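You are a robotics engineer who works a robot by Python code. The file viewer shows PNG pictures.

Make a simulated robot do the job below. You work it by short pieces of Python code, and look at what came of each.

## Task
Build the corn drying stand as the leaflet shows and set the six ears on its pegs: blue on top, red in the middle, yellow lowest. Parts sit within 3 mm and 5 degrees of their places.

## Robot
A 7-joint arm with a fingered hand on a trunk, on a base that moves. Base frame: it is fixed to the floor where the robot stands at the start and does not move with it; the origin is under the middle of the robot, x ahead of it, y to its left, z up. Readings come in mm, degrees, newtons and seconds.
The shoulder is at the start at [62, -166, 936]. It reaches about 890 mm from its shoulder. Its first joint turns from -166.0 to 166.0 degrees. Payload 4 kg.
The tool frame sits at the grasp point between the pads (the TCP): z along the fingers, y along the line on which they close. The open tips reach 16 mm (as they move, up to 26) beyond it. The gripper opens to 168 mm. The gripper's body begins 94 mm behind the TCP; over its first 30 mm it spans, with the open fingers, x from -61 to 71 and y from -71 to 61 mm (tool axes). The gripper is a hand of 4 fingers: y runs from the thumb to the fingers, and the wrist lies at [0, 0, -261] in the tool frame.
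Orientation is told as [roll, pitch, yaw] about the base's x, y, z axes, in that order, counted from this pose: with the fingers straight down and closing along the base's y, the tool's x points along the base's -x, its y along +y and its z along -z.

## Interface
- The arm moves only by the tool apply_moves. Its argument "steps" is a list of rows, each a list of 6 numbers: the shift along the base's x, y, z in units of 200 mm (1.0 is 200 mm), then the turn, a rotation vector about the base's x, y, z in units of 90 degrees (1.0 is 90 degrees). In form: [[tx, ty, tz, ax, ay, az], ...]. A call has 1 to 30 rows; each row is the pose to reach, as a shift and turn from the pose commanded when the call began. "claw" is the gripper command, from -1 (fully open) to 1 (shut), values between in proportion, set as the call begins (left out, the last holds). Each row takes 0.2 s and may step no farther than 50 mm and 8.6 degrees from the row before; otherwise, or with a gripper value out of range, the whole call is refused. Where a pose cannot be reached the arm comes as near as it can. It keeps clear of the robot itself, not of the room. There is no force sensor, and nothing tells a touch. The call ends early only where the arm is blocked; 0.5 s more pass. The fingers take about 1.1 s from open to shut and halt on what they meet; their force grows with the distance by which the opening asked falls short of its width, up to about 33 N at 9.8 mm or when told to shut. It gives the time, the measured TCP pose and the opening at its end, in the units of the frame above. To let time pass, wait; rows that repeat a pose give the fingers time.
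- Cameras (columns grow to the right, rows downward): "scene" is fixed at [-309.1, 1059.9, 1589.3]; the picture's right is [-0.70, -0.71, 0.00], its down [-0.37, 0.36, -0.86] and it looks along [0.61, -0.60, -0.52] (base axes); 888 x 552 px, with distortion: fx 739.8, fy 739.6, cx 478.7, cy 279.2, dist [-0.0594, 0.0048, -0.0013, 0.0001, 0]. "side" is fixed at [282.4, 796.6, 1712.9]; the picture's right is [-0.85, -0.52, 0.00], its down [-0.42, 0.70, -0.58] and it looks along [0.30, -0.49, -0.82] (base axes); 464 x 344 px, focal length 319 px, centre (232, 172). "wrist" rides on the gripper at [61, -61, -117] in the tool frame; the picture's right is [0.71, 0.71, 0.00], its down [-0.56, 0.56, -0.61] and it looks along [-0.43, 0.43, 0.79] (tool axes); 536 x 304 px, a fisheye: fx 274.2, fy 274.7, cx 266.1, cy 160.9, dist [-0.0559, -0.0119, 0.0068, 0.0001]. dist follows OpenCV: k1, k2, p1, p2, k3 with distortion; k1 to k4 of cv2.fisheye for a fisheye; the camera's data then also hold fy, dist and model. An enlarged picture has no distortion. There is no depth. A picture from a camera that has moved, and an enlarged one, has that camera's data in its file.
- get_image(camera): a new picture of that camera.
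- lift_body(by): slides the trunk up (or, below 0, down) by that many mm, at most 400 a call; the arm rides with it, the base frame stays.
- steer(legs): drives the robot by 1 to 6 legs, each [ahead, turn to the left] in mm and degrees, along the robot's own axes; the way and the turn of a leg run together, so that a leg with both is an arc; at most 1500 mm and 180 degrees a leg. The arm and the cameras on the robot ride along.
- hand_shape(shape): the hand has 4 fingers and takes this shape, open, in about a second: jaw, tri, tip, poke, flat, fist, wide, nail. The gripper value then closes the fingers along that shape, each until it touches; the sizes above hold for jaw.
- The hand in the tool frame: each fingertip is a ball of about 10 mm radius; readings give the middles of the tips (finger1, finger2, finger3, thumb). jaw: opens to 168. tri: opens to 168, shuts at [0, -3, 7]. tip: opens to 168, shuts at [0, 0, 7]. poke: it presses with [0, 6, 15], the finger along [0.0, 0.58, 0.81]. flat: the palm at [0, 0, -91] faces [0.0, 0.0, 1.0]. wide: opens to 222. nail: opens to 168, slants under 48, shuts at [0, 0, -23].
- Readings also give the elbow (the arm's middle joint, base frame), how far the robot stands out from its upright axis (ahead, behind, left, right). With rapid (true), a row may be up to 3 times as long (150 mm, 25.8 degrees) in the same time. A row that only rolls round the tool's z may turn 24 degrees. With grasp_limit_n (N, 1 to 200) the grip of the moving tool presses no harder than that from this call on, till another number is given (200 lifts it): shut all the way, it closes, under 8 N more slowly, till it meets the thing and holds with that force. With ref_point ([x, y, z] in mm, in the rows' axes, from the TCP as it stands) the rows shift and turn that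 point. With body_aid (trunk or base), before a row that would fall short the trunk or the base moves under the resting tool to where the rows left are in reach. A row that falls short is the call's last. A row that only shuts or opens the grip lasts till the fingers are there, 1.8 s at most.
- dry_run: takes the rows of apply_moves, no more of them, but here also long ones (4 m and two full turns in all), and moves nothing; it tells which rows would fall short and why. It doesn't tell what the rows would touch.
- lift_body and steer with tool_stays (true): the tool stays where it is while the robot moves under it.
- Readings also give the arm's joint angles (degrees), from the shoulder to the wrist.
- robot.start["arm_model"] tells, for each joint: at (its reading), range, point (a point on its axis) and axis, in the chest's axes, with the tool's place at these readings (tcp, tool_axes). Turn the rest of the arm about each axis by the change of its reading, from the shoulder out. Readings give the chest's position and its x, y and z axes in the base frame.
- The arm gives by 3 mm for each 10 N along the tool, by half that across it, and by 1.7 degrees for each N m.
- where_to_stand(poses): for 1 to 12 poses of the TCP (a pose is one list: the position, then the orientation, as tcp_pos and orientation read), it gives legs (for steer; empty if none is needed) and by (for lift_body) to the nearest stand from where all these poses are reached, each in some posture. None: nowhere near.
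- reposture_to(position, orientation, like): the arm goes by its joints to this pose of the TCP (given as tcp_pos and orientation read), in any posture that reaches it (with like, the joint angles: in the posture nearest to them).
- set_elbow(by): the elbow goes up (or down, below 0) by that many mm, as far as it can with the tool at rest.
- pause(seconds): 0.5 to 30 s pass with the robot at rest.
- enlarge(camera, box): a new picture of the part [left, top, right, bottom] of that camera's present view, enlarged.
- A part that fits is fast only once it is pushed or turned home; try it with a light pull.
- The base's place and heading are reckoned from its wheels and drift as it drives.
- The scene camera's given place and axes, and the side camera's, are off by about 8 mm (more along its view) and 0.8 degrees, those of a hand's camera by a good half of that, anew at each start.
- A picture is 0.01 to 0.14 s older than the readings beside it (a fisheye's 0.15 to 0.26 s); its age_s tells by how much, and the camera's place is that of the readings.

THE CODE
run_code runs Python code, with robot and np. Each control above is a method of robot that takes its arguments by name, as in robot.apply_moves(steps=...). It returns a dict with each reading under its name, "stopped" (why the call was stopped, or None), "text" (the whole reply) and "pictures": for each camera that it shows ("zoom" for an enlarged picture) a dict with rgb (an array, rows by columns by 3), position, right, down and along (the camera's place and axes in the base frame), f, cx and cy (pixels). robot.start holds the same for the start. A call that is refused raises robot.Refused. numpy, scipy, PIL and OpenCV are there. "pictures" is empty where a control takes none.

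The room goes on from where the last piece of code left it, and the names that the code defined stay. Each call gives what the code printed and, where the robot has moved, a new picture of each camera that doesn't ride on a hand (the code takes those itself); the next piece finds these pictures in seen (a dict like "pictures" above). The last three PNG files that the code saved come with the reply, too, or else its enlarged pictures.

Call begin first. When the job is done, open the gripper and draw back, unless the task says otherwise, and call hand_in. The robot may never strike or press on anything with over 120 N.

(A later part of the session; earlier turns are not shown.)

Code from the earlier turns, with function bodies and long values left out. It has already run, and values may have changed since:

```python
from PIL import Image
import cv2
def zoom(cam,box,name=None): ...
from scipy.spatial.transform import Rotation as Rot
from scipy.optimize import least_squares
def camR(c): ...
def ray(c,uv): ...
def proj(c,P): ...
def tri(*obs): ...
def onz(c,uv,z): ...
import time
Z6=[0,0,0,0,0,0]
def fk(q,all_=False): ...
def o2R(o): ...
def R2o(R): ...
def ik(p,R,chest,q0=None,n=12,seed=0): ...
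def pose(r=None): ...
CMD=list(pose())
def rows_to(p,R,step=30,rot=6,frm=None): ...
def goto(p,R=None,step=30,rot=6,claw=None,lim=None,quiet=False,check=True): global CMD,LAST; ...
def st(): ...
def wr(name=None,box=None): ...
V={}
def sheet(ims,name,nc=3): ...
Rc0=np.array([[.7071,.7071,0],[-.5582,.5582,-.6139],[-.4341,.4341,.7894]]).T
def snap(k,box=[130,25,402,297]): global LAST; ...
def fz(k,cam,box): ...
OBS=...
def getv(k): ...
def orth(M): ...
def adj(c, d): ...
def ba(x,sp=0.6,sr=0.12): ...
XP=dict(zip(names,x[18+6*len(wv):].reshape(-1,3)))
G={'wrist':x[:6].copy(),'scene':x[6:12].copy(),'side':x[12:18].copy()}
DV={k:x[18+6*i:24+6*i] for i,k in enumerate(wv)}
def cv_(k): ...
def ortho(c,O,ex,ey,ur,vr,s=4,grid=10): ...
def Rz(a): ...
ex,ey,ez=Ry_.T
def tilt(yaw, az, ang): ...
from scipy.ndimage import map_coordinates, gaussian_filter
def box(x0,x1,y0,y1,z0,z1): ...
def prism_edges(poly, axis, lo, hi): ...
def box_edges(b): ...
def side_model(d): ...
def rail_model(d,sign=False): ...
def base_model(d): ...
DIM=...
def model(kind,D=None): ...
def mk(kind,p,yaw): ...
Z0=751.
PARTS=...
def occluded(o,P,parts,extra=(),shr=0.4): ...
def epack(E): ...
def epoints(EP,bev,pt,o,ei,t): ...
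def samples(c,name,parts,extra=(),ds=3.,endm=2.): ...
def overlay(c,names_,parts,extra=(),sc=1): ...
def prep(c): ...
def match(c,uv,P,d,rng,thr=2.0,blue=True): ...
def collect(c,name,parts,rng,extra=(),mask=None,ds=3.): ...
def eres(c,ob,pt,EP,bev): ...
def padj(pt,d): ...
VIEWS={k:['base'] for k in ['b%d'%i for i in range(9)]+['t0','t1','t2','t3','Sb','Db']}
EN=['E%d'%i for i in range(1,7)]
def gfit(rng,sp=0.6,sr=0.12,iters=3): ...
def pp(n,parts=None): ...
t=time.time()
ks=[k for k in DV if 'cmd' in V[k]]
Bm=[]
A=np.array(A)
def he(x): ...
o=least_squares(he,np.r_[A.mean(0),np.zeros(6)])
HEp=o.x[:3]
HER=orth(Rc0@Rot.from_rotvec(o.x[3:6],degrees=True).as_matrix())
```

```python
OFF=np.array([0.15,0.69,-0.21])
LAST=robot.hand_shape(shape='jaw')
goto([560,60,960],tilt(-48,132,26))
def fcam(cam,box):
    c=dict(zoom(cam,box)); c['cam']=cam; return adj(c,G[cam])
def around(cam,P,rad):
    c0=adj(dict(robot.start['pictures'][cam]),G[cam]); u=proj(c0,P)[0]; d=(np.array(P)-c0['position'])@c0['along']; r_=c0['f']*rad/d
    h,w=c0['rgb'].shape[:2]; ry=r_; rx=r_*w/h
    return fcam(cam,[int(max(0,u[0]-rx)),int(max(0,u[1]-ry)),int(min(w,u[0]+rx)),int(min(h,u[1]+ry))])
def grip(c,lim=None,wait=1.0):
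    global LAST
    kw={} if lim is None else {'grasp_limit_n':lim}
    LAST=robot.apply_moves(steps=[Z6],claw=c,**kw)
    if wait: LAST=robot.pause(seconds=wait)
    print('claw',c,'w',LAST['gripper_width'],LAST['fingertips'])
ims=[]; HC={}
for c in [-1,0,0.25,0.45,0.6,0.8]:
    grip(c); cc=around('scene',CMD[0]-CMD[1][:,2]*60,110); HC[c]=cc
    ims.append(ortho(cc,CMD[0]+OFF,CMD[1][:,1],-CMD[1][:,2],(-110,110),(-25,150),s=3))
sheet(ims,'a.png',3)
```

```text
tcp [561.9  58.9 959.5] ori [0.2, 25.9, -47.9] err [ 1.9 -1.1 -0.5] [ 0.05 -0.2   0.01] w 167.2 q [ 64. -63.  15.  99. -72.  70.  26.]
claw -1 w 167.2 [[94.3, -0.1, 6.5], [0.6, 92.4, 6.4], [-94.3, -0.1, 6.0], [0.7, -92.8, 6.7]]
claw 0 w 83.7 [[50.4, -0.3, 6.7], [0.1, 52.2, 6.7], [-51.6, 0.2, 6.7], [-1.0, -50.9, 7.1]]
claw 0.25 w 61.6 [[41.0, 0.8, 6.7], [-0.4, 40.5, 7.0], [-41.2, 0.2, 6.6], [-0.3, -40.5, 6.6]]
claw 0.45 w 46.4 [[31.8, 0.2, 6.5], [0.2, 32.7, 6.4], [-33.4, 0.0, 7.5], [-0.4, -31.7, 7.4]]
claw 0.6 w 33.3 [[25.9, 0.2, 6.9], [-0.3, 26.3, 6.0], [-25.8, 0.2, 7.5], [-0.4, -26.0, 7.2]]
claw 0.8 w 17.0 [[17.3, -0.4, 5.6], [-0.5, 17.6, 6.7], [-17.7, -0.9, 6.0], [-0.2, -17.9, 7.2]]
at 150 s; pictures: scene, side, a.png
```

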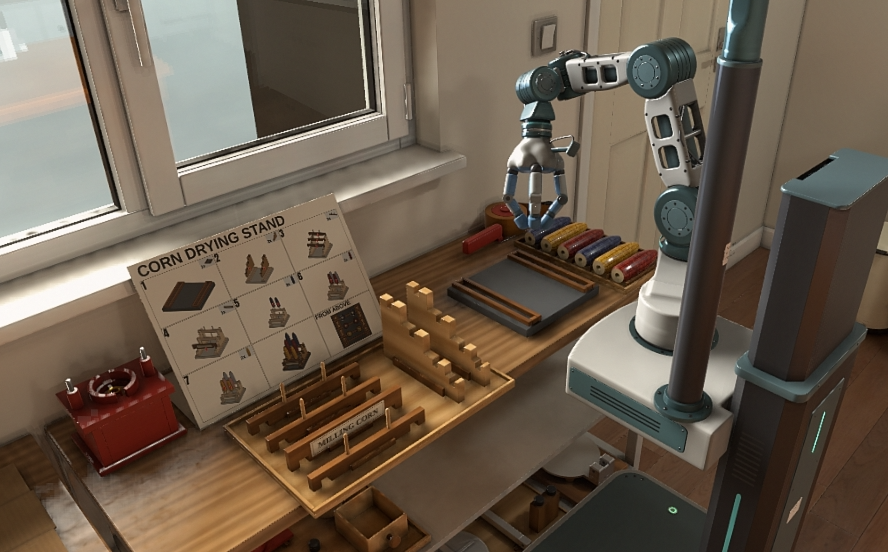

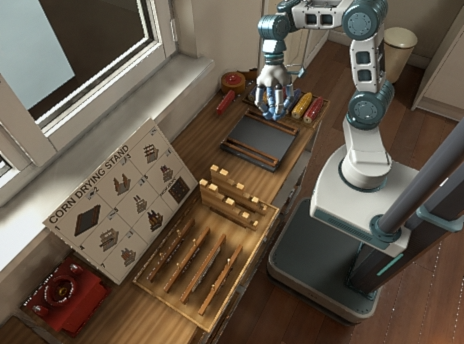

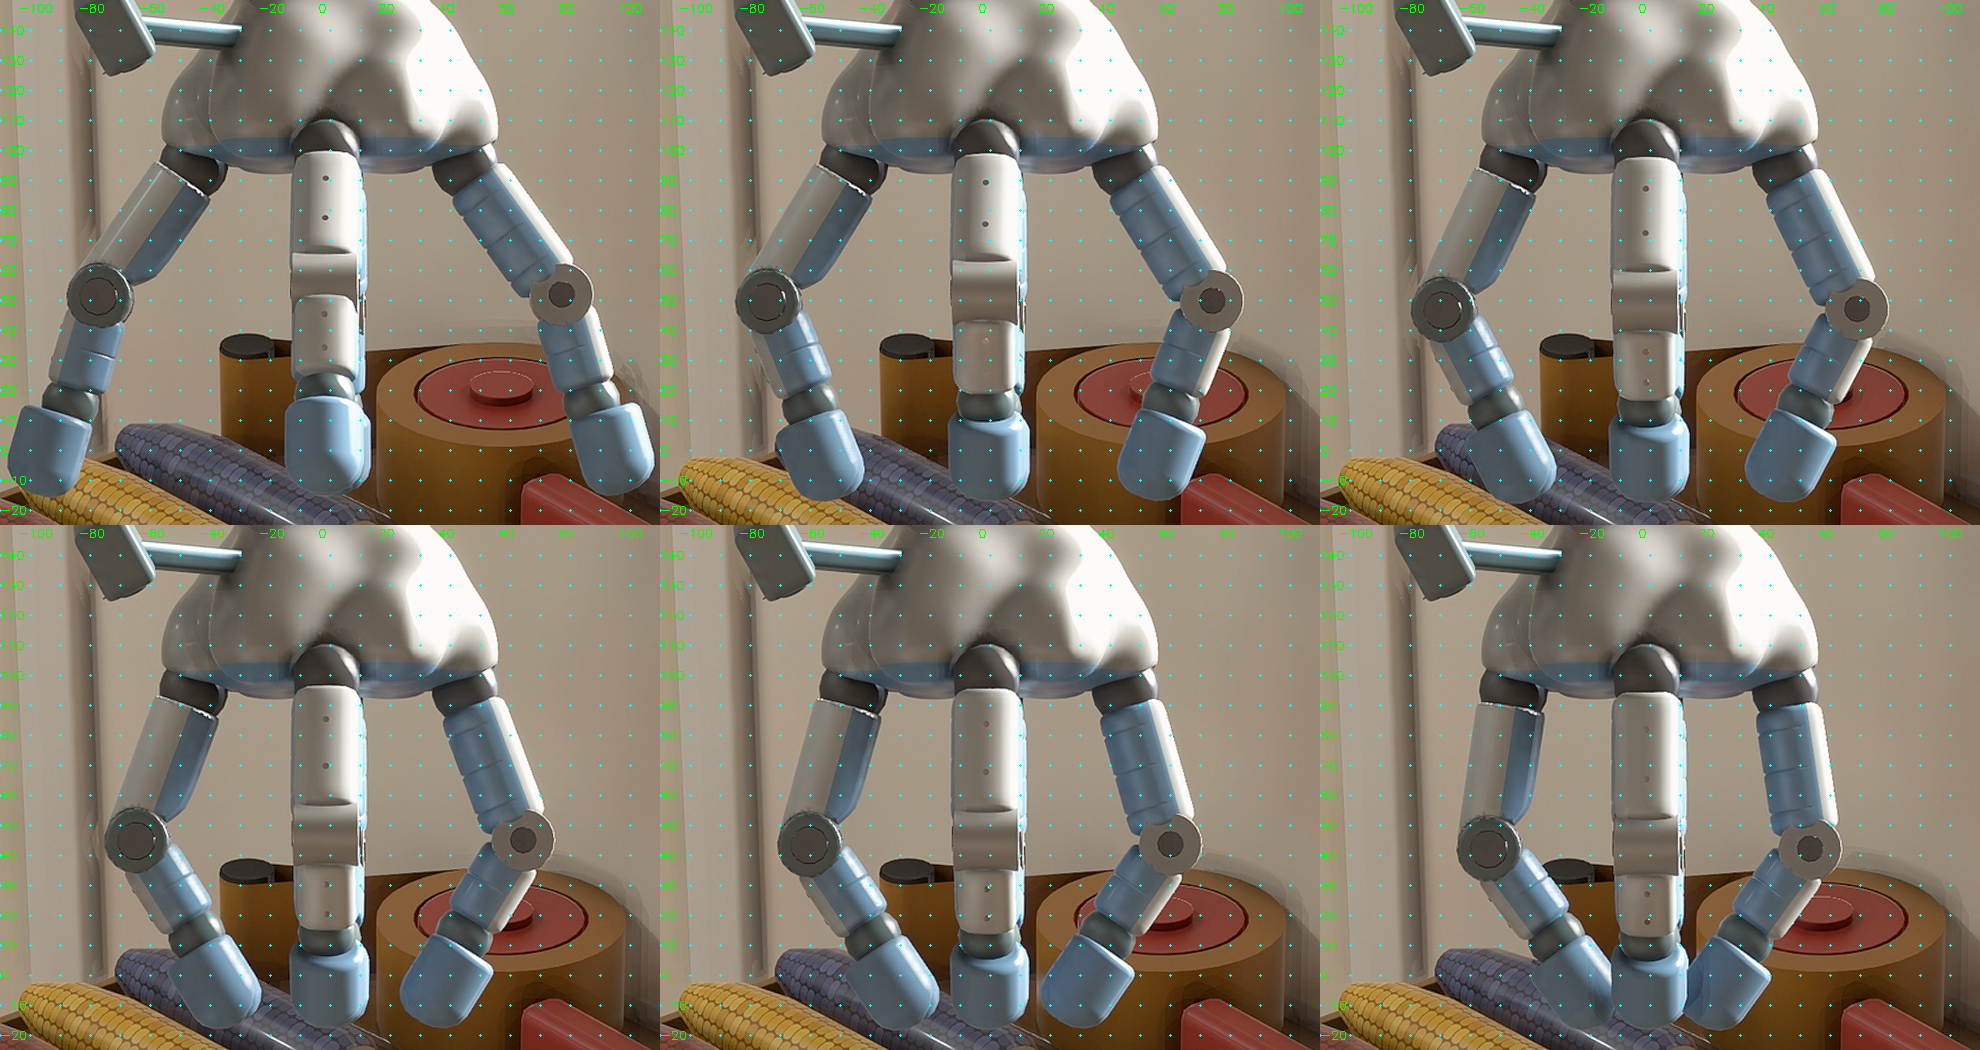

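```python
def finger_pts(tip,u2):
    # tip in tool frame; u2 radial unit vector of the finger
    u2=np.array(u2,float); tip=np.array(tip,float); B=44*u2+[0,0,-99.]; d=tip-B; L=min(np.linalg.norm(d),118.3); e=d/np.linalg.norm(d)
    a=(57.8**2-60.8**2+L*L)/(2*L); h=np.sqrt(max(57.8**2-a*a,0)); nrm=u2-e*(u2@e); nrm/=np.linalg.norm(nrm)
    K=B+a*e+h*nrm; u=(tip-K)/np.linalg.norm(tip-K); lat=np.cross(u2,[0,0,1.])
    S=[(*(tip-u*s),12.,0) for s in (2.5,7,12,17)]+[(*(tip-u*s),10.,1) for s in (26,33,40,47,54)]
    S+=[(*(K+lat*s),11.,1) for s in(-4,0,4)]+[(*(B+(K-B)*s),11.5,1) for s in np.linspace(0,.85,7)]
    return S
UF=[(1,0,0),(0,1,0),(-1,0,0),(0,-1,0)]
def hand_sph(w=None,shape='jaw',tips=None):
    if tips is None:
        tips=[np.array(u)*(w/2+9.3)+[0,0,6.7] for u in UF]
        if shape=='tip': tips[0]=[124,0,-12.5]; tips[2]=[-124,0,-12.5]
    S=[s for t,u in zip(tips,UF) for s in finger_pts(t,u)]
    S+=[(r_*np.cos(a),r_*np.sin(a),-112,20,2) for r_,n in((0,1),(20,6),(37,12)) for a in np.arange(n)*2*np.pi/n]+[(0,0,-140,42,2),(0,0,-180,40,2),(0,0,-220,45,2),(0,0,-261,55,2)]
    S+=[(66,-66,-130,22,3),(40,-40,-135,10,3)]
    return np.array(S,float)
def pboxes(pt): return np.array(pt['B'] if 'B' in pt else model(pt['kind'])[1])
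def clear(S,p,R,pt,sel=None):
    if sel is not None: S=S[sel]
    C=((S[:,:3]@R.T+p)-pt['p'])@pt['R']; B=pboxes(pt)
    q=np.maximum(B[None,:,:3]-C[:,None],C[:,None]-B[None,:,3:]); d=np.linalg.norm(np.maximum(q,0),axis=2)+np.minimum(q.max(2),0)
    return (d.min(1)-S[:,3]).min()
def handmask(S,p,R,grow=2.5):
    def m(c,P):
        C=S[:,:3]@R.T+p; o=c['position']; d=P-o; L=np.linalg.norm(d,axis=1); d=d/L[:,None]
        keep=np.linalg.norm(C-o,axis=1)>S[:,3]+grow+1; keep&=~((S[:,4]==3)&(c['cam']=='wrist')); C=C[keep]; r_=S[keep,3]
        t=d@(C-o).T; dist2=((C-o)**2).sum(1)[None]-t**2
        return ((dist2<(r_+grow)[None]**2)&(t>0)&(t<L[:,None]+r_[None])).any(1)
    return m
def Ry(a): return Rot.from_euler('y',a,degrees=True).as_matrix()
def Rx(a): return Rot.from_euler('x',a,degrees=True).as_matrix()
P_=PARTS['P']
for pitch in (0,15,25):
  for cx,cz in [(22,78),(45,85),(50,92),(55,95),(74,110)]:
    R=P_['R']@Ry(-pitch)@o2R([0,0,-45]); p=P_['p']+P_['R']@[cx,0,cz]-R[:,2]*5
    S=hand_sph(46); print(pitch,cx,cz,'nb %.1f self %.1f'%(min(clear(S,p+[0,0,dz],R,PARTS['Q']) for dz in range(0,60,5)),clear(S,p,R,P_)))
```

```text
0 22 78 nb -2.5 self 3.6
0 45 85 nb -2.5 self 3.6
0 50 92 nb -0.1 self 3.6
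0 55 95 nb 2.0 self 3.6
0 74 110 nb 12.2 self 3.6
15 22 78 nb -2.2 self 3.6
15 45 85 nb 2.4 self 3.6
15 50 92 nb 7.2 self 3.6
15 55 95 nb 8.0 self 3.6
15 74 110 nb 13.7 self 3.6
25 22 78 nb 0.9 self 3.6
25 45 85 nb 3.9 self 3.6
25 50 92 nb 8.7 self 3.6
25 55 95 nb 10.7 self 3.6
25 74 110 nb 15.3 self 3.6
at 150 s; pictures: none, as the robot has not moved
```

```python
def w2c(w): return 1-w/84.
def gp(pt,loc,Rl):   # command pose that puts the pads' middle at loc of the part
    R=pt['R']@Rl; return pt['p']+pt['R']@np.array(loc,float)-R[:,2]*4.5-OFF,R
def wcam(box=None):
    c=wr(None,box); R=CMD[1]@HER; c['rep']=adj(c,G['wrist']); c['position']=CMD[0]+OFF+CMD[1]@HEp; c['right'],c['down'],c['along']=R.T; return c
def cur_hand():
    return hand_sph(tips=LAST['fingertips'])
def fit(cams,parts,free,rngs=(6,4,2.5),fixed=(),sig=None,camfree=True,verbose=True,extra=()):
    # free: parts whose pose is fitted; fixed: parts that only anchor the cameras
    parts={k:dict(v) for k,v in parts.items()}; cams=list(cams); hm=handmask(cur_hand(),CMD[0]+OFF,CMD[1]); sig=sig or {}
    EPs={n:(epack(model(parts[n]['kind'])[0]),model(parts[n]['kind'])[2]) for n in list(free)+list(fixed)}
    groups=sorted({c['cam'] for c in cams}); x=np.zeros(6*len(free)+6*len(groups)); P0={n:parts[n] for n in free}; C0=list(cams)
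    for c in C0: prep(c)
    pri=np.concatenate([np.array(sig.get(n,[5,5,5,3,3,3]),float) for n in free]+[np.array(([.5]*3+[.13]*3) if g=='wrist' else [.3]*3+[.005]*3)*(1 if camfree else 1e-3) for g in groups])
    def unpack(x):
        ps=dict(parts)
        for i,n in enumerate(free): ps[n]=padj(P0[n],x[6*i:6*i+6])
        cs=[adj(c,x[6*(len(free)+groups.index(c['cam'])):][:6]) for c in C0]
        return ps,cs
    for rng in rngs:
        ps,cs=unpack(x); obs=[]
        for j,c in enumerate(cs):
            for n in list(free)+list(fixed):
                ob=collect(c,n,ps,rng,extra,hm)
                if ob: obs.append((j,ob))
        def res(x):
            ps,cs=unpack(x); return np.concatenate([eres(cs[j],ob,ps[ob['name']],*EPs[ob['name']]) for j,ob in obs])
        for it in range(4):
            r0=res(x); J=np.stack([(res(x+1e-2*e)-r0)/1e-2 for e in np.eye(len(x))],1); w=1/(1+(r0/(.25*rng))**2)/4
            H=J.T@(J*w[:,None])+np.diag(1/pri**2); x=x-np.linalg.solve(H,J.T@(w*r0)+x/pri**2)
    ps,cs=unpack(x); sd=np.sqrt(np.diag(np.linalg.inv(H))); r0=res(x)
    if verbose:
        print('n',len(r0),'med %.2f'%np.median(np.abs(r0)),'inl %.2f'%np.mean(np.abs(r0)<1))
        for i,n in enumerate(free): print(' ',n,ps[n]['p'],Rot.from_matrix(ps[n]['R']).as_euler('xyz',degrees=True),'moved',x[6*i:6*i+6],'sd',sd[6*i:6*i+6])
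        for i,g in enumerate(groups): print('  cam',g,x[6*(len(free)+i):][:6])
    return ps,cs
def hover(c,S=None,im=None):
    im=c['rgb'].copy() if im is None else im; S=cur_hand() if S is None else S; C=S[:,:3]@CMD[1].T+CMD[0]+OFF
    for P,s in zip(C,S):
        d=(P-c['position'])@c['along']
        if d>25 and s[4]==0: u=proj(c,P)[0]; cv2.circle(im,(int(round(u[0])),int(round(u[1]))),int(round(c['f']*s[3]/d)),(255,0,255),1)
    return im
RLs=Ry(-20)@o2R([0,0,45]); LOCs=[52,0,93]
pg,Rg=gp(PARTS['P'],LOCs,RLs); print(pg,R2o(Rg))
grip(w2c(46),wait=0)
goto([580,150,980],[0,0,0]); goto(pg+[0,0,110],Rg); goto(pg+[0,0,60],Rg,step=15); LAST=robot.pause(seconds=0.5)
WB=[130,25,402,297]
cs=[wcam(WB),around('scene',PARTS['P']['p']+[0,0,110],130),around('side',PARTS['P']['p']+[0,0,110],130)]
ps,cs=fit(cs,PARTS,[],fixed=['P','Q'])
sheet([hover(c,im=overlay(c,['P','Q'],ps)) for c in cs],'a.png',2)
```

```text
[601.61 307.06 845.58] [-14.43 -14.    47.75]
claw 0.45238095238095233 w 46.2 [[33.1, -0.8, 6.4], [0.0, 31.7, 7.4], [-32.1, 0.1, 6.4], [-0.2, -33.3, 7.0]]
tcp [580.7 150.4 980.5] ori [0.1, 0.2, 0.0] err [0.7 0.4 0.5] [ 0.1  0.2 -0. ] w 46.0 q [  85. -122.   24.   74.   -1.   82.  -51.]
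tcp [601.9 307.3 953.9] ori [-14.4, -13.9, 47.8] err [ 0.29  0.24 -1.68] [-0.05  0.09  0.05] w 46.0 q [  44. -116.   22.   85.   41.   60. -101.]
tcp [602.7 306.7 904.4] ori [-14.4, -13.9, 47.7] err [ 1.09 -0.36 -1.18] [-0.05  0.09 -0.05] w 46.0 q [  48. -118.   26.   90.   32.   53.  -93.]
n 1385 med 0.29 inl 0.90
  cam scene [-0. -0. -0. -0.  0.  0.]
  cam side [ 0.    0.04  0.02 -0.    0.    0.  ]
  cam wrist [-0.41 -0.1   0.08  0.01 -0.06  0.01]
at 157 s; pictures: scene, side, a.png
```

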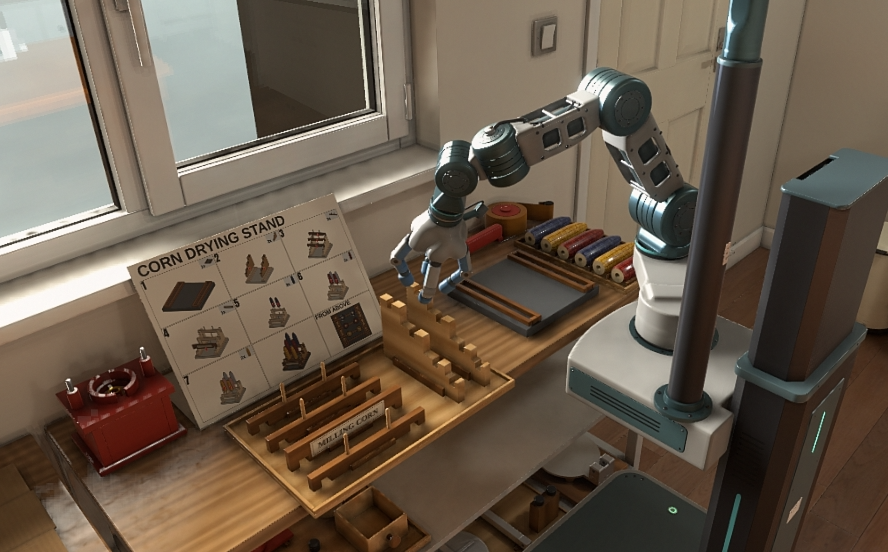

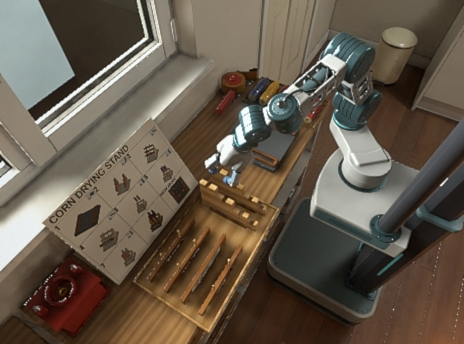

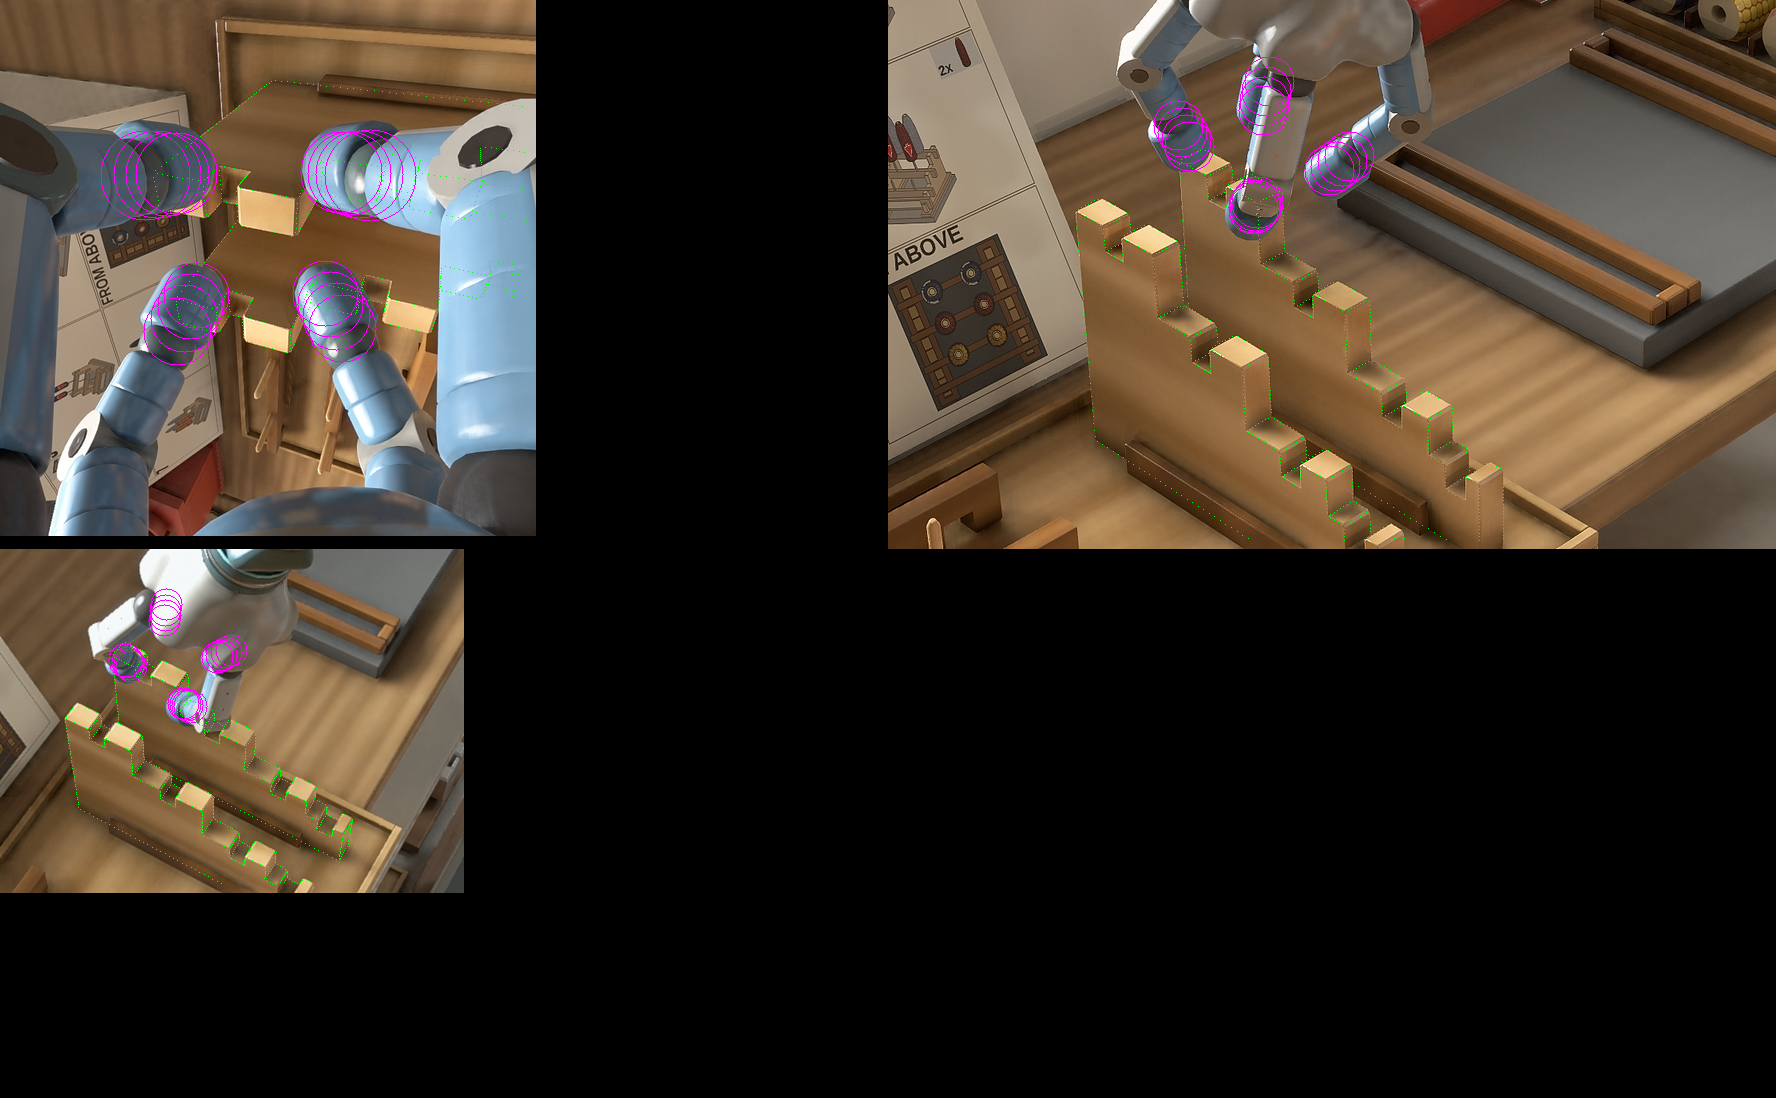

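```python
goto(pg,Rg,step=8)
grip(1,lim=6,wait=1.0)
grip(1,lim=18,wait=0.5); st()
def views(P,rad=130,wb=WB): return [wcam(wb),around('scene',P,rad),around('side',P,rad)]
cs=views(PARTS['P']['p']+[0,0,80])
ps,cs=fit(cs,PARTS,['P'],fixed=['Q'])
def show(cs,ps,names_,name='a.png'):
    ims=[overlay(c,names_,ps) for c in cs]; h=max(i.shape[0] for i in ims)
    Image.fromarray(np.hstack([np.pad(i,((0,h-i.shape[0]),(0,0),(0,0))) for i in ims])).save(name)
show(cs,ps,['P','Q'])
```

```text
tcp [603.6 306.4 845.1] ori [-14.4, -13.9, 47.7] err [ 1.99 -0.66 -0.48] [-0.05  0.09 -0.05] w 46.0 q [  49. -119.   31.   94.   26.   44.  -86.]
claw 1 w 24.4 [[22.4, 0.1, 6.1], [0.1, 21.0, 7.4], [-21.5, -0.2, 6.2], [-0.5, -20.5, 7.1]]
claw 1 w 24.6 [[19.4, 0.2, 6.1], [-0.5, 19.8, 6.9], [-21.4, 0.8, 5.4], [0.4, -19.9, 6.5]]
tcp [603.7 306.3 844.8] ori [-14.3, -13.9, 47.6] err [ 2.09 -0.76 -0.78] [ 0.02  0.16 -0.12] w 24.6 q [  50. -119.   31.   94.   26.   44.  -86.]
n 1405 med 0.29 inl 0.92
  P [551.34 306.13 748.3 ] [-0.43 -0.09  1.3 ] moved [ 0.03 -0.77  0.16 -0.42 -0.1   0.33] sd [0.36 0.3  0.22 0.18 0.17 0.16]
  cam scene [-0.01  0.   -0.   -0.   -0.    0.  ]
  cam side [-0.04 -0.01  0.01  0.   -0.    0.  ]
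  cam wrist [-0.58 -0.27  0.16  0.06 -0.11  0.04]
at 162 s; pictures: scene, side, a.png
```

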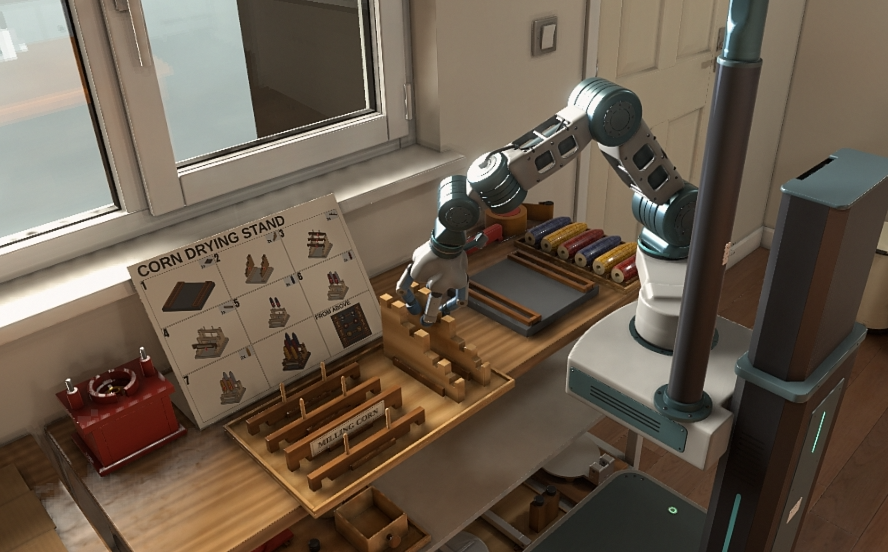

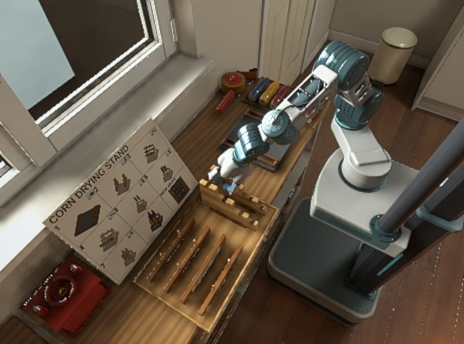

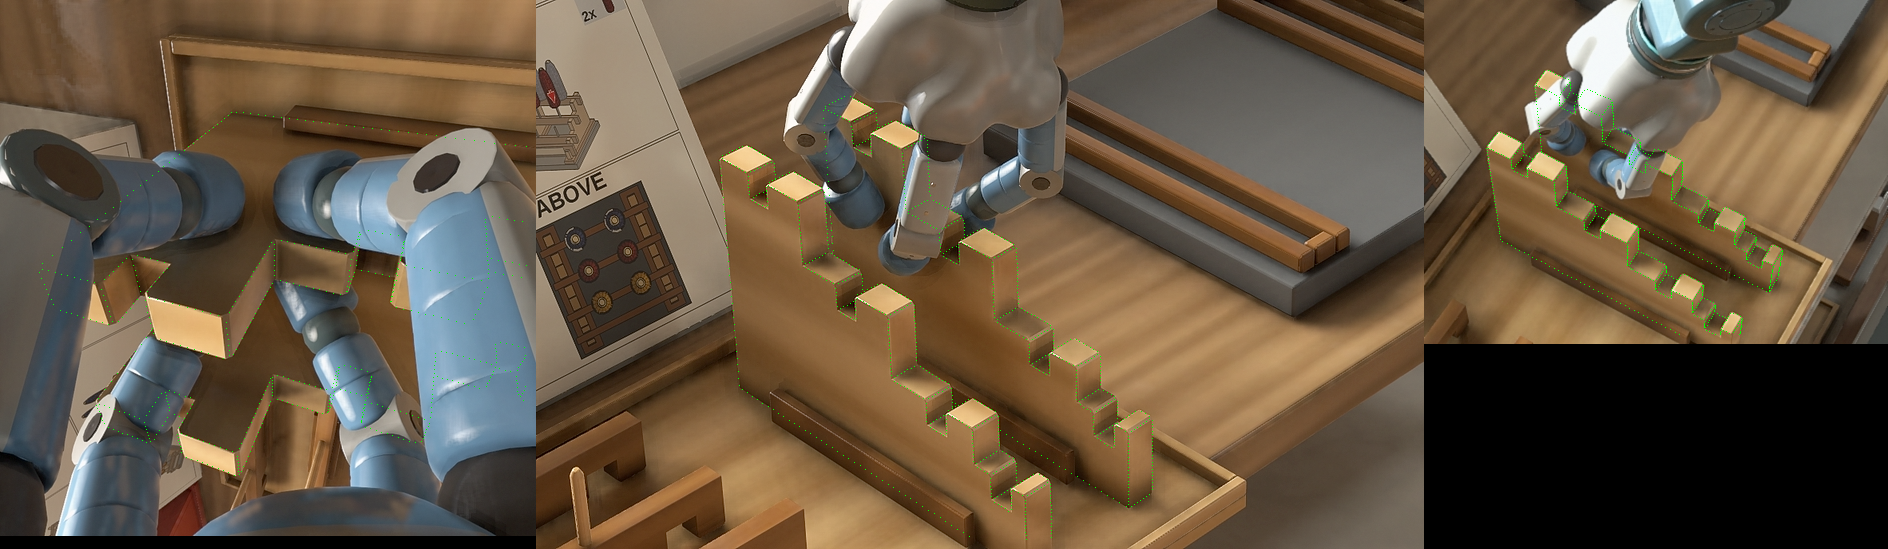

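```python
HELD=None
def hold(n,pt):
    global HELD; HELD=dict(n=n,p=(pt['p']-CMD[0]-OFF)@CMD[1],R=CMD[1].T@pt['R'])
def held_now():
    n=HELD['n']; PARTS[n]={**PARTS[n],'p':CMD[0]+OFF+CMD[1]@HELD['p'],'R':CMD[1]@HELD['R']}; return PARTS[n]
def cmd_for(p,R):
    Rc=R@HELD['R'].T; return np.array(p)-OFF-Rc@HELD['p'],Rc
def measure(fixed,ctr=[0,0,60],rad=130,rngs=(6,4,2.5),upd=True,name='a.png',wb=WB,sig=None):
    global LAST
    LAST=robot.pause(seconds=0.5); n=HELD['n']; pt=held_now(); cs=views(pt['p']+ctr,rad,wb)
    ps,cs=fit(cs,PARTS,[n],fixed=fixed,rngs=rngs,sig=sig)
    if upd: PARTS[n]=ps[n]; hold(n,ps[n])
    if name: show(cs,ps,[n]+list(fixed),name)
    return ps,cs
hold('P',ps['P'])
goto(CMD[0]+[0,0,30],step=5)
ps,cs=measure(['Q'],[0,0,70]); print(LAST['fingertips'])
```

```text
tcp [602.6 306.2 874.9] ori [-14.5, -14.0, 47.7] err [ 0.99 -0.86 -0.68] [-0.04 -0.05 -0.07] w 24.6 q [  48. -118.   28.   93.   29.   48.  -89.]
n 1386 med 0.27 inl 0.91
  P [552.43 306.16 777.76] [-0.17 -1.02  1.42] moved [ 1.09  0.03 -0.54  0.27 -0.92  0.12] sd [0.33 0.24 0.22 0.14 0.16 0.14]
  cam scene [-0.01 -0.02  0.01  0.   -0.    0.  ]
  cam side [-0.02 -0.01  0.01  0.   -0.    0.  ]
  cam wrist [-0.44 -0.27  0.05  0.07 -0.08  0.02]
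[[19.4, 0.2, 6.1], [-0.5, 19.8, 6.9], [-21.4, 0.8, 5.4], [0.4, -19.9, 6.5]]
at 164 s; pictures: scene, side, a.png
```

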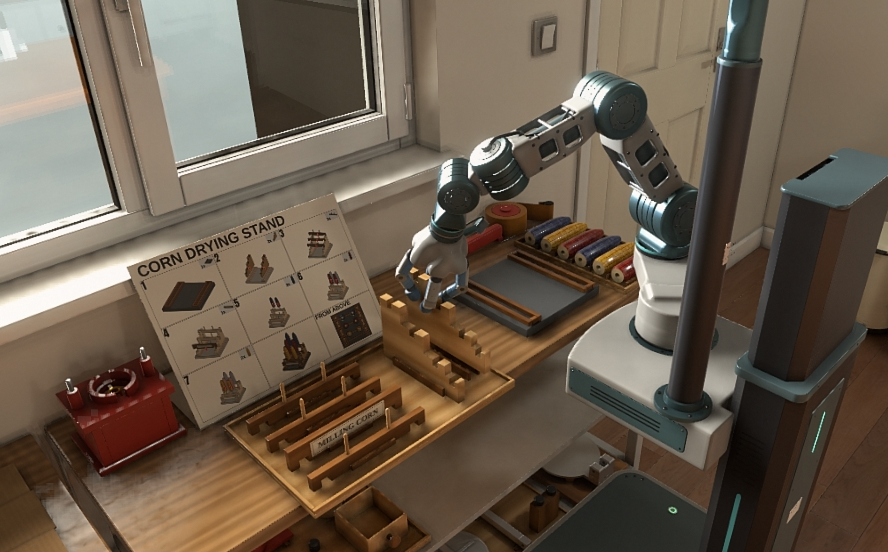

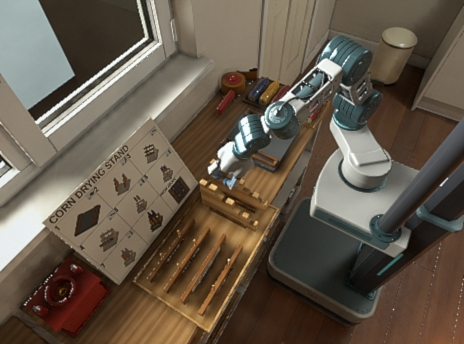

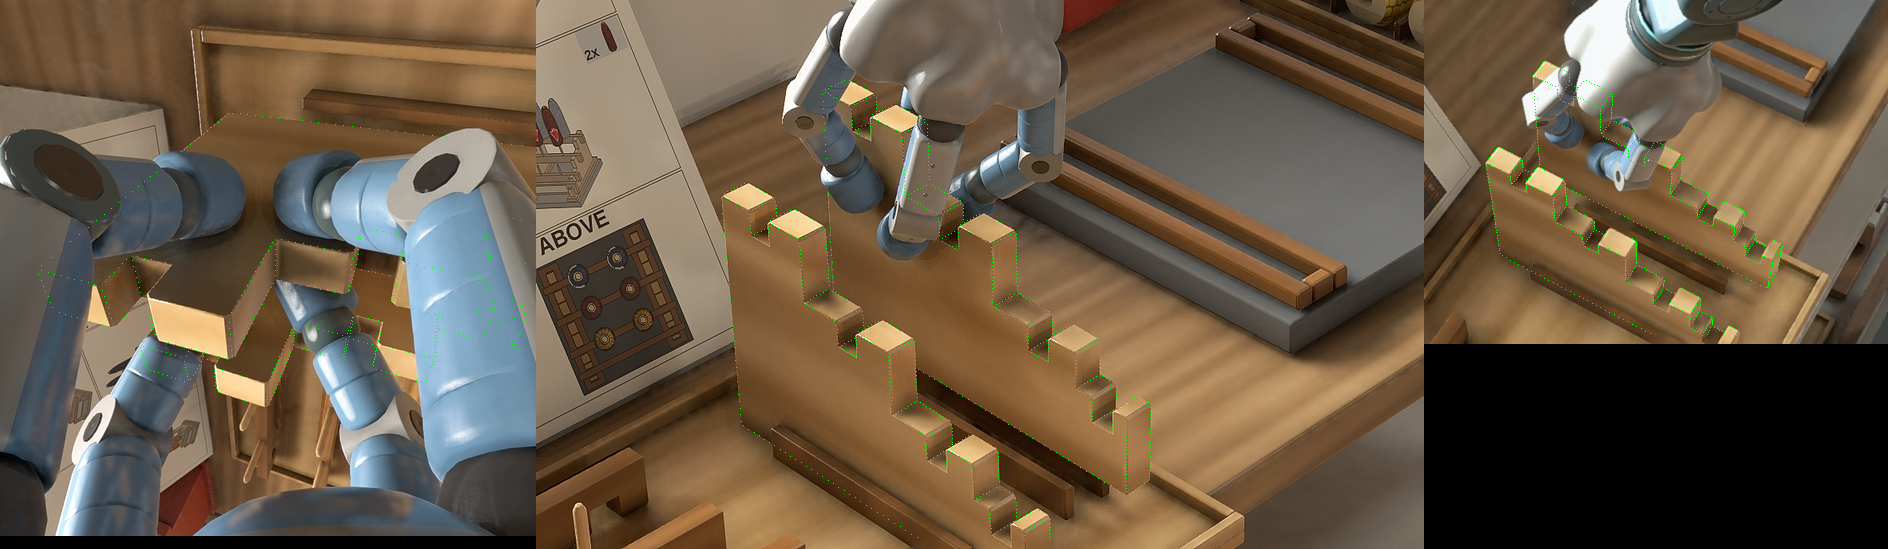

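```python
BS=PARTS['base']
def bpose(loc): return BS['p']+BS['R']@np.array(loc,float),BS['R']
goto(CMD[0]+[0,0,40],step=10)
goto(*cmd_for(*bpose([0,170,55])),step=20)
goto(*cmd_for(*bpose([0,-90,55])),step=20)
goto(*cmd_for(*bpose([0,-90,20])),step=8)
def rel(n,ps=None):
    p=(ps or PARTS)[n]; l=(p['p']-BS['p'])@BS['R']; a=Rot.from_matrix(BS['R'].T@p['R']).as_euler('xyz',degrees=True); print(n,'in base',l,a); return l,a
ps,cs=measure(['base'],[0,20,40],140); rel('P')
```

```text
tcp [600.8 307.4 914.9] ori [-14.5, -14.0, 47.7] err [-0.81  0.34 -0.68] [-0.04 -0.05 -0.07] w 24.4 q [  45. -116.   23.   91.   33.   54.  -93.]
tcp [670.2 189.1 914.1] ori [-13.5, -13.5, 47.0] err [-1.19  0.87 -0.89] [ 0.09 -0.02  0.12] w 24.4 q [  61. -110.   20.   97.   22.   49. -104.]
tcp [675.5 -71.5 916. ] ori [-13.5, -13.5, 47.0] err [0.66 0.25 1.01] [ 0.09 -0.02  0.12] w 24.8 q [  85.  -92.   10.  109.    2.   42. -130.]
tcp [676.4 -71.7 879.1] ori [-13.6, -13.5, 47.0] err [ 1.56  0.05 -0.89] [ 0.03 -0.09  0.1 ] w 24.6 q [  86.  -92.   13.  112.    2.   36. -130.]
n 1880 med 0.27 inl 0.92
  P [625.78 -71.13 782.66] [ 0.26 -0.89  1.13] moved [ 1.86  0.69 -0.41  0.27 -0.89  0.38] sd [0.27 0.22 0.17 0.14 0.13 0.14]
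  cam scene [ 0.04  0.08  0.02 -0.    0.    0.  ]
  cam side [ 0.12  0.1   0.05 -0.    0.    0.  ]
  cam wrist [-0.69  0.12  0.37 -0.04 -0.04 -0.02]
P in base [  1.87 -89.34  19.59] [ 0.26 -0.89  0.37]
at 173 s; pictures: scene, side, a.png
```

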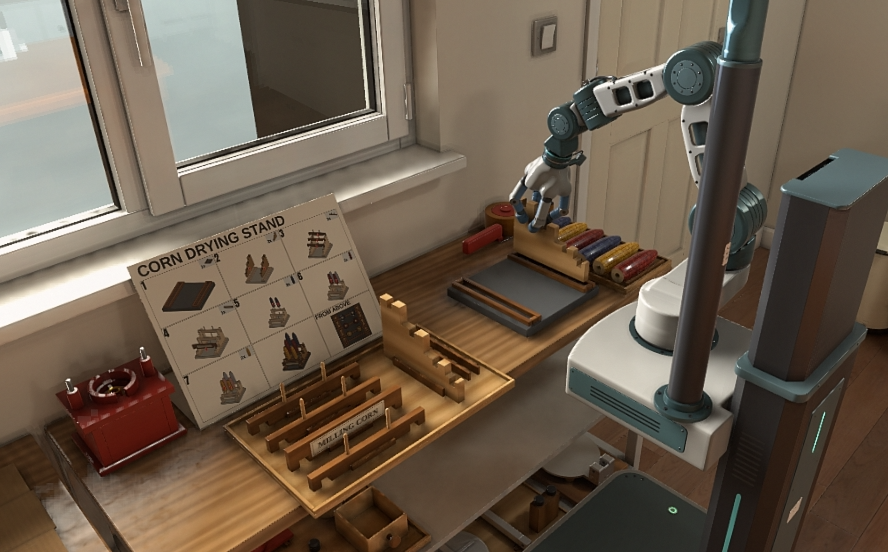

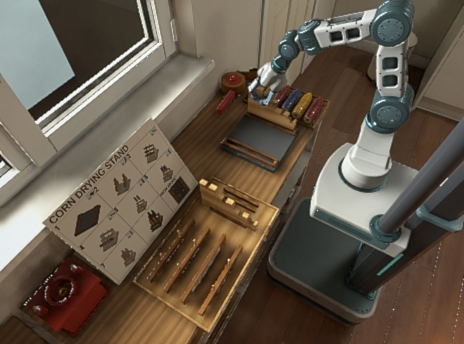

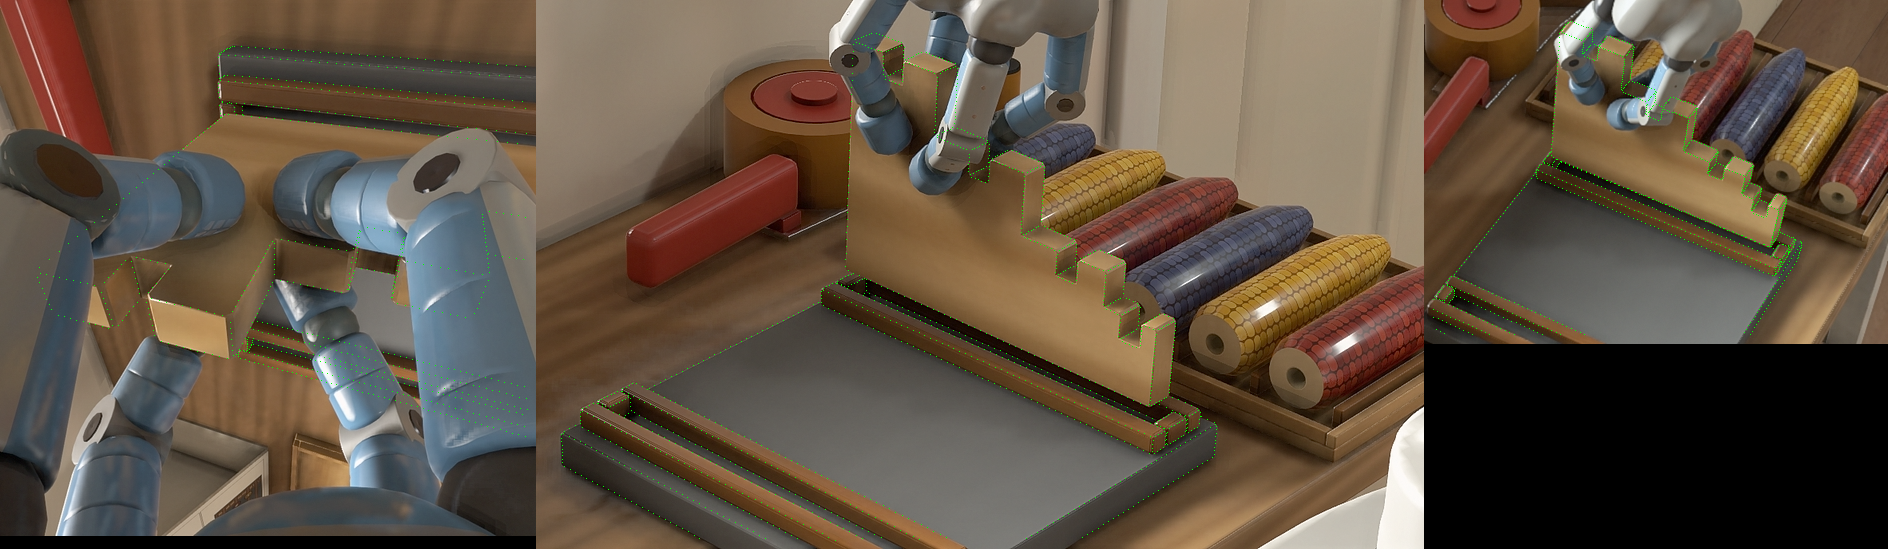

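```python
goto(*cmd_for(*bpose([0,-90,14.5])),step=4)
ps,cs=measure(['base'],[0,20,40],140,rngs=(4,2.5)); rel('P')
```

```text
tcp [673.8 -73.4 873.7] ori [-13.1, -12.8, 46.4] err [-0.68 -1.1  -0.43] [ 0.12 -0.14 -0.01] w 24.6 q [  85.  -92.   14.  112.    3.   36. -130.]
n 1866 med 0.25 inl 0.91
  P [623.35 -72.09 777.39] [0.01 0.02 0.66] moved [-0.57 -0.28 -0.18  0.01  0.02 -0.1 ] sd [0.27 0.22 0.18 0.14 0.13 0.14]
  cam scene [ 0.02  0.08  0.02 -0.   -0.    0.  ]
  cam side [ 0.07  0.05  0.04 -0.    0.    0.  ]
  cam wrist [-0.26 -0.01  0.4   0.01 -0.01  0.04]
P in base [ -0.57 -90.27  14.32] [ 0.01  0.02 -0.1 ]
at 174 s; pictures: scene, side, a.png
```

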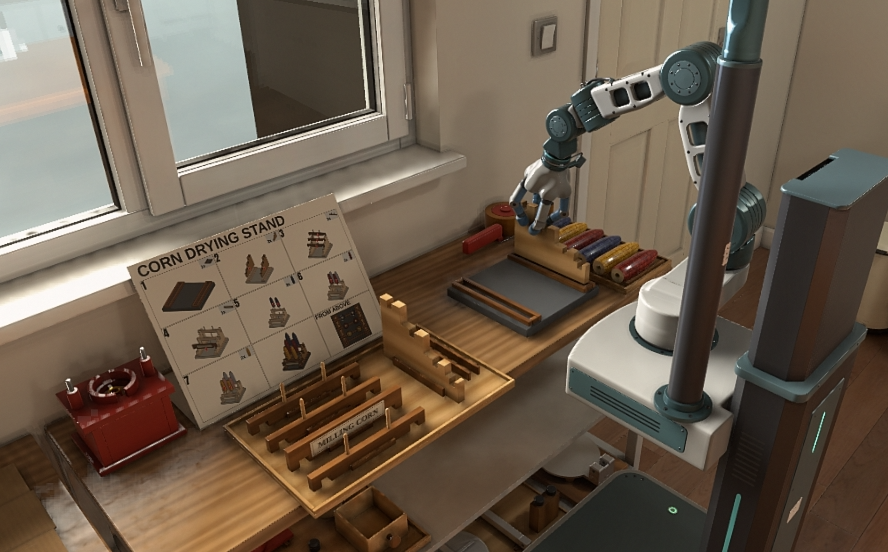

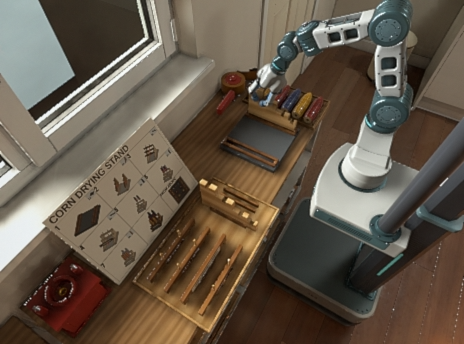

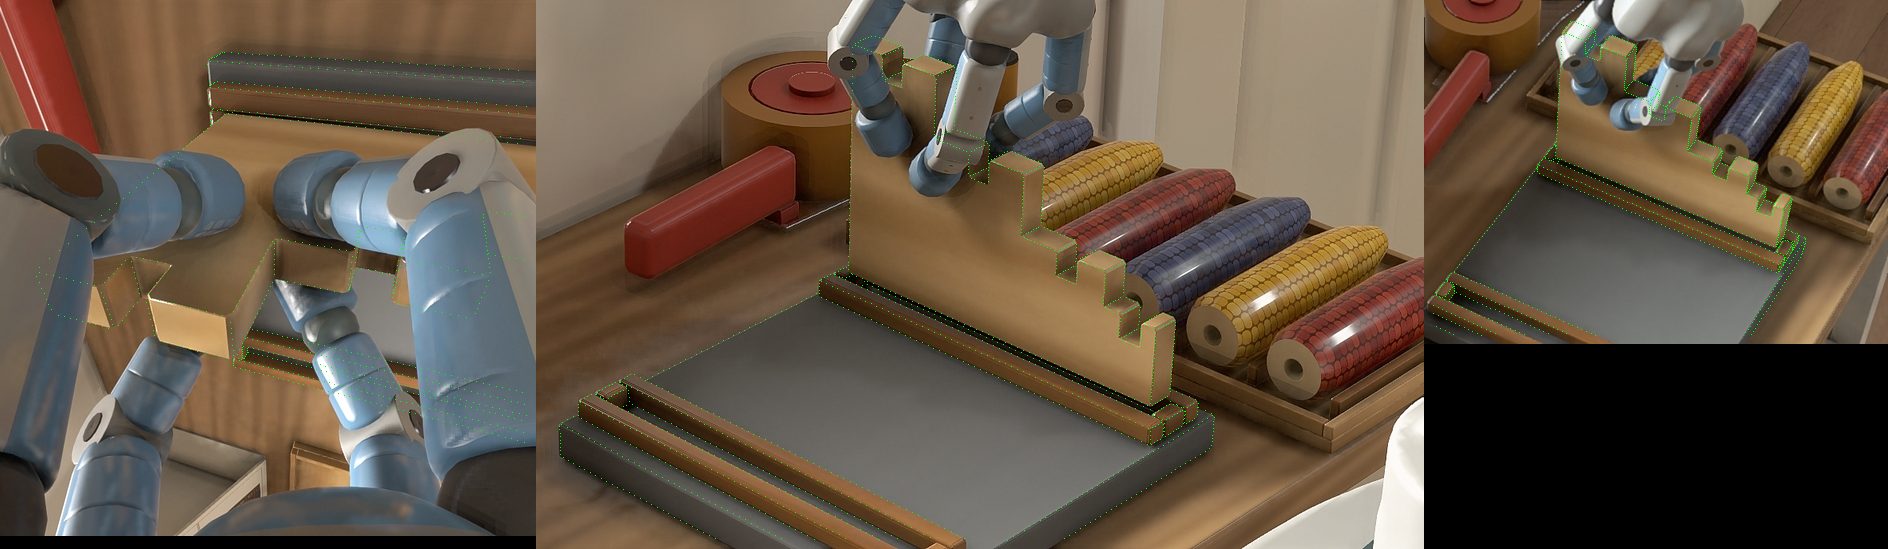

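```python
goto(*cmd_for(*bpose([-0.1,-90,12.5])),step=2)
goto(*cmd_for(*bpose([-0.1,-90,6])),step=1.2)
ps,cs=measure(['base'],[0,20,40],140,rngs=(8,4,2.5),upd=False); rel('P',ps)
```

```text
tcp [675.9 -72.7 872.2] ori [-13.1, -12.8, 46.4] err [ 0.99 -0.78 -0.12] [ 0.13 -0.12 -0.11] w 24.6 q [  85.  -92.   14.  112.    3.   36. -130.]
tcp [676.5 -72.  865.7] ori [-13.1, -12.8, 46.4] err [ 1.59 -0.08 -0.12] [ 0.13 -0.12 -0.11] w 24.7 q [  85.  -92.   15.  113.    3.   34. -130.]
n 1811 med 0.27 inl 0.92
  P [623.14 -71.9  770.71] [-0.24  1.02  0.77] moved [-0.67 -0.09  1.64 -0.26  1.02  0.01] sd [0.29 0.36 0.2  0.21 0.14 0.15]
  cam scene [ 0.07  0.07 -0.03 -0.    0.   -0.  ]
  cam side [ 0.09  0.07  0.04 -0.    0.    0.  ]
  cam wrist [-0.87  0.39  0.42 -0.01 -0.1   0.06]
P in base [ -0.78 -90.08   7.64] [-0.24  1.02  0.01]
at 177 s; pictures: scene, side, a.png
```

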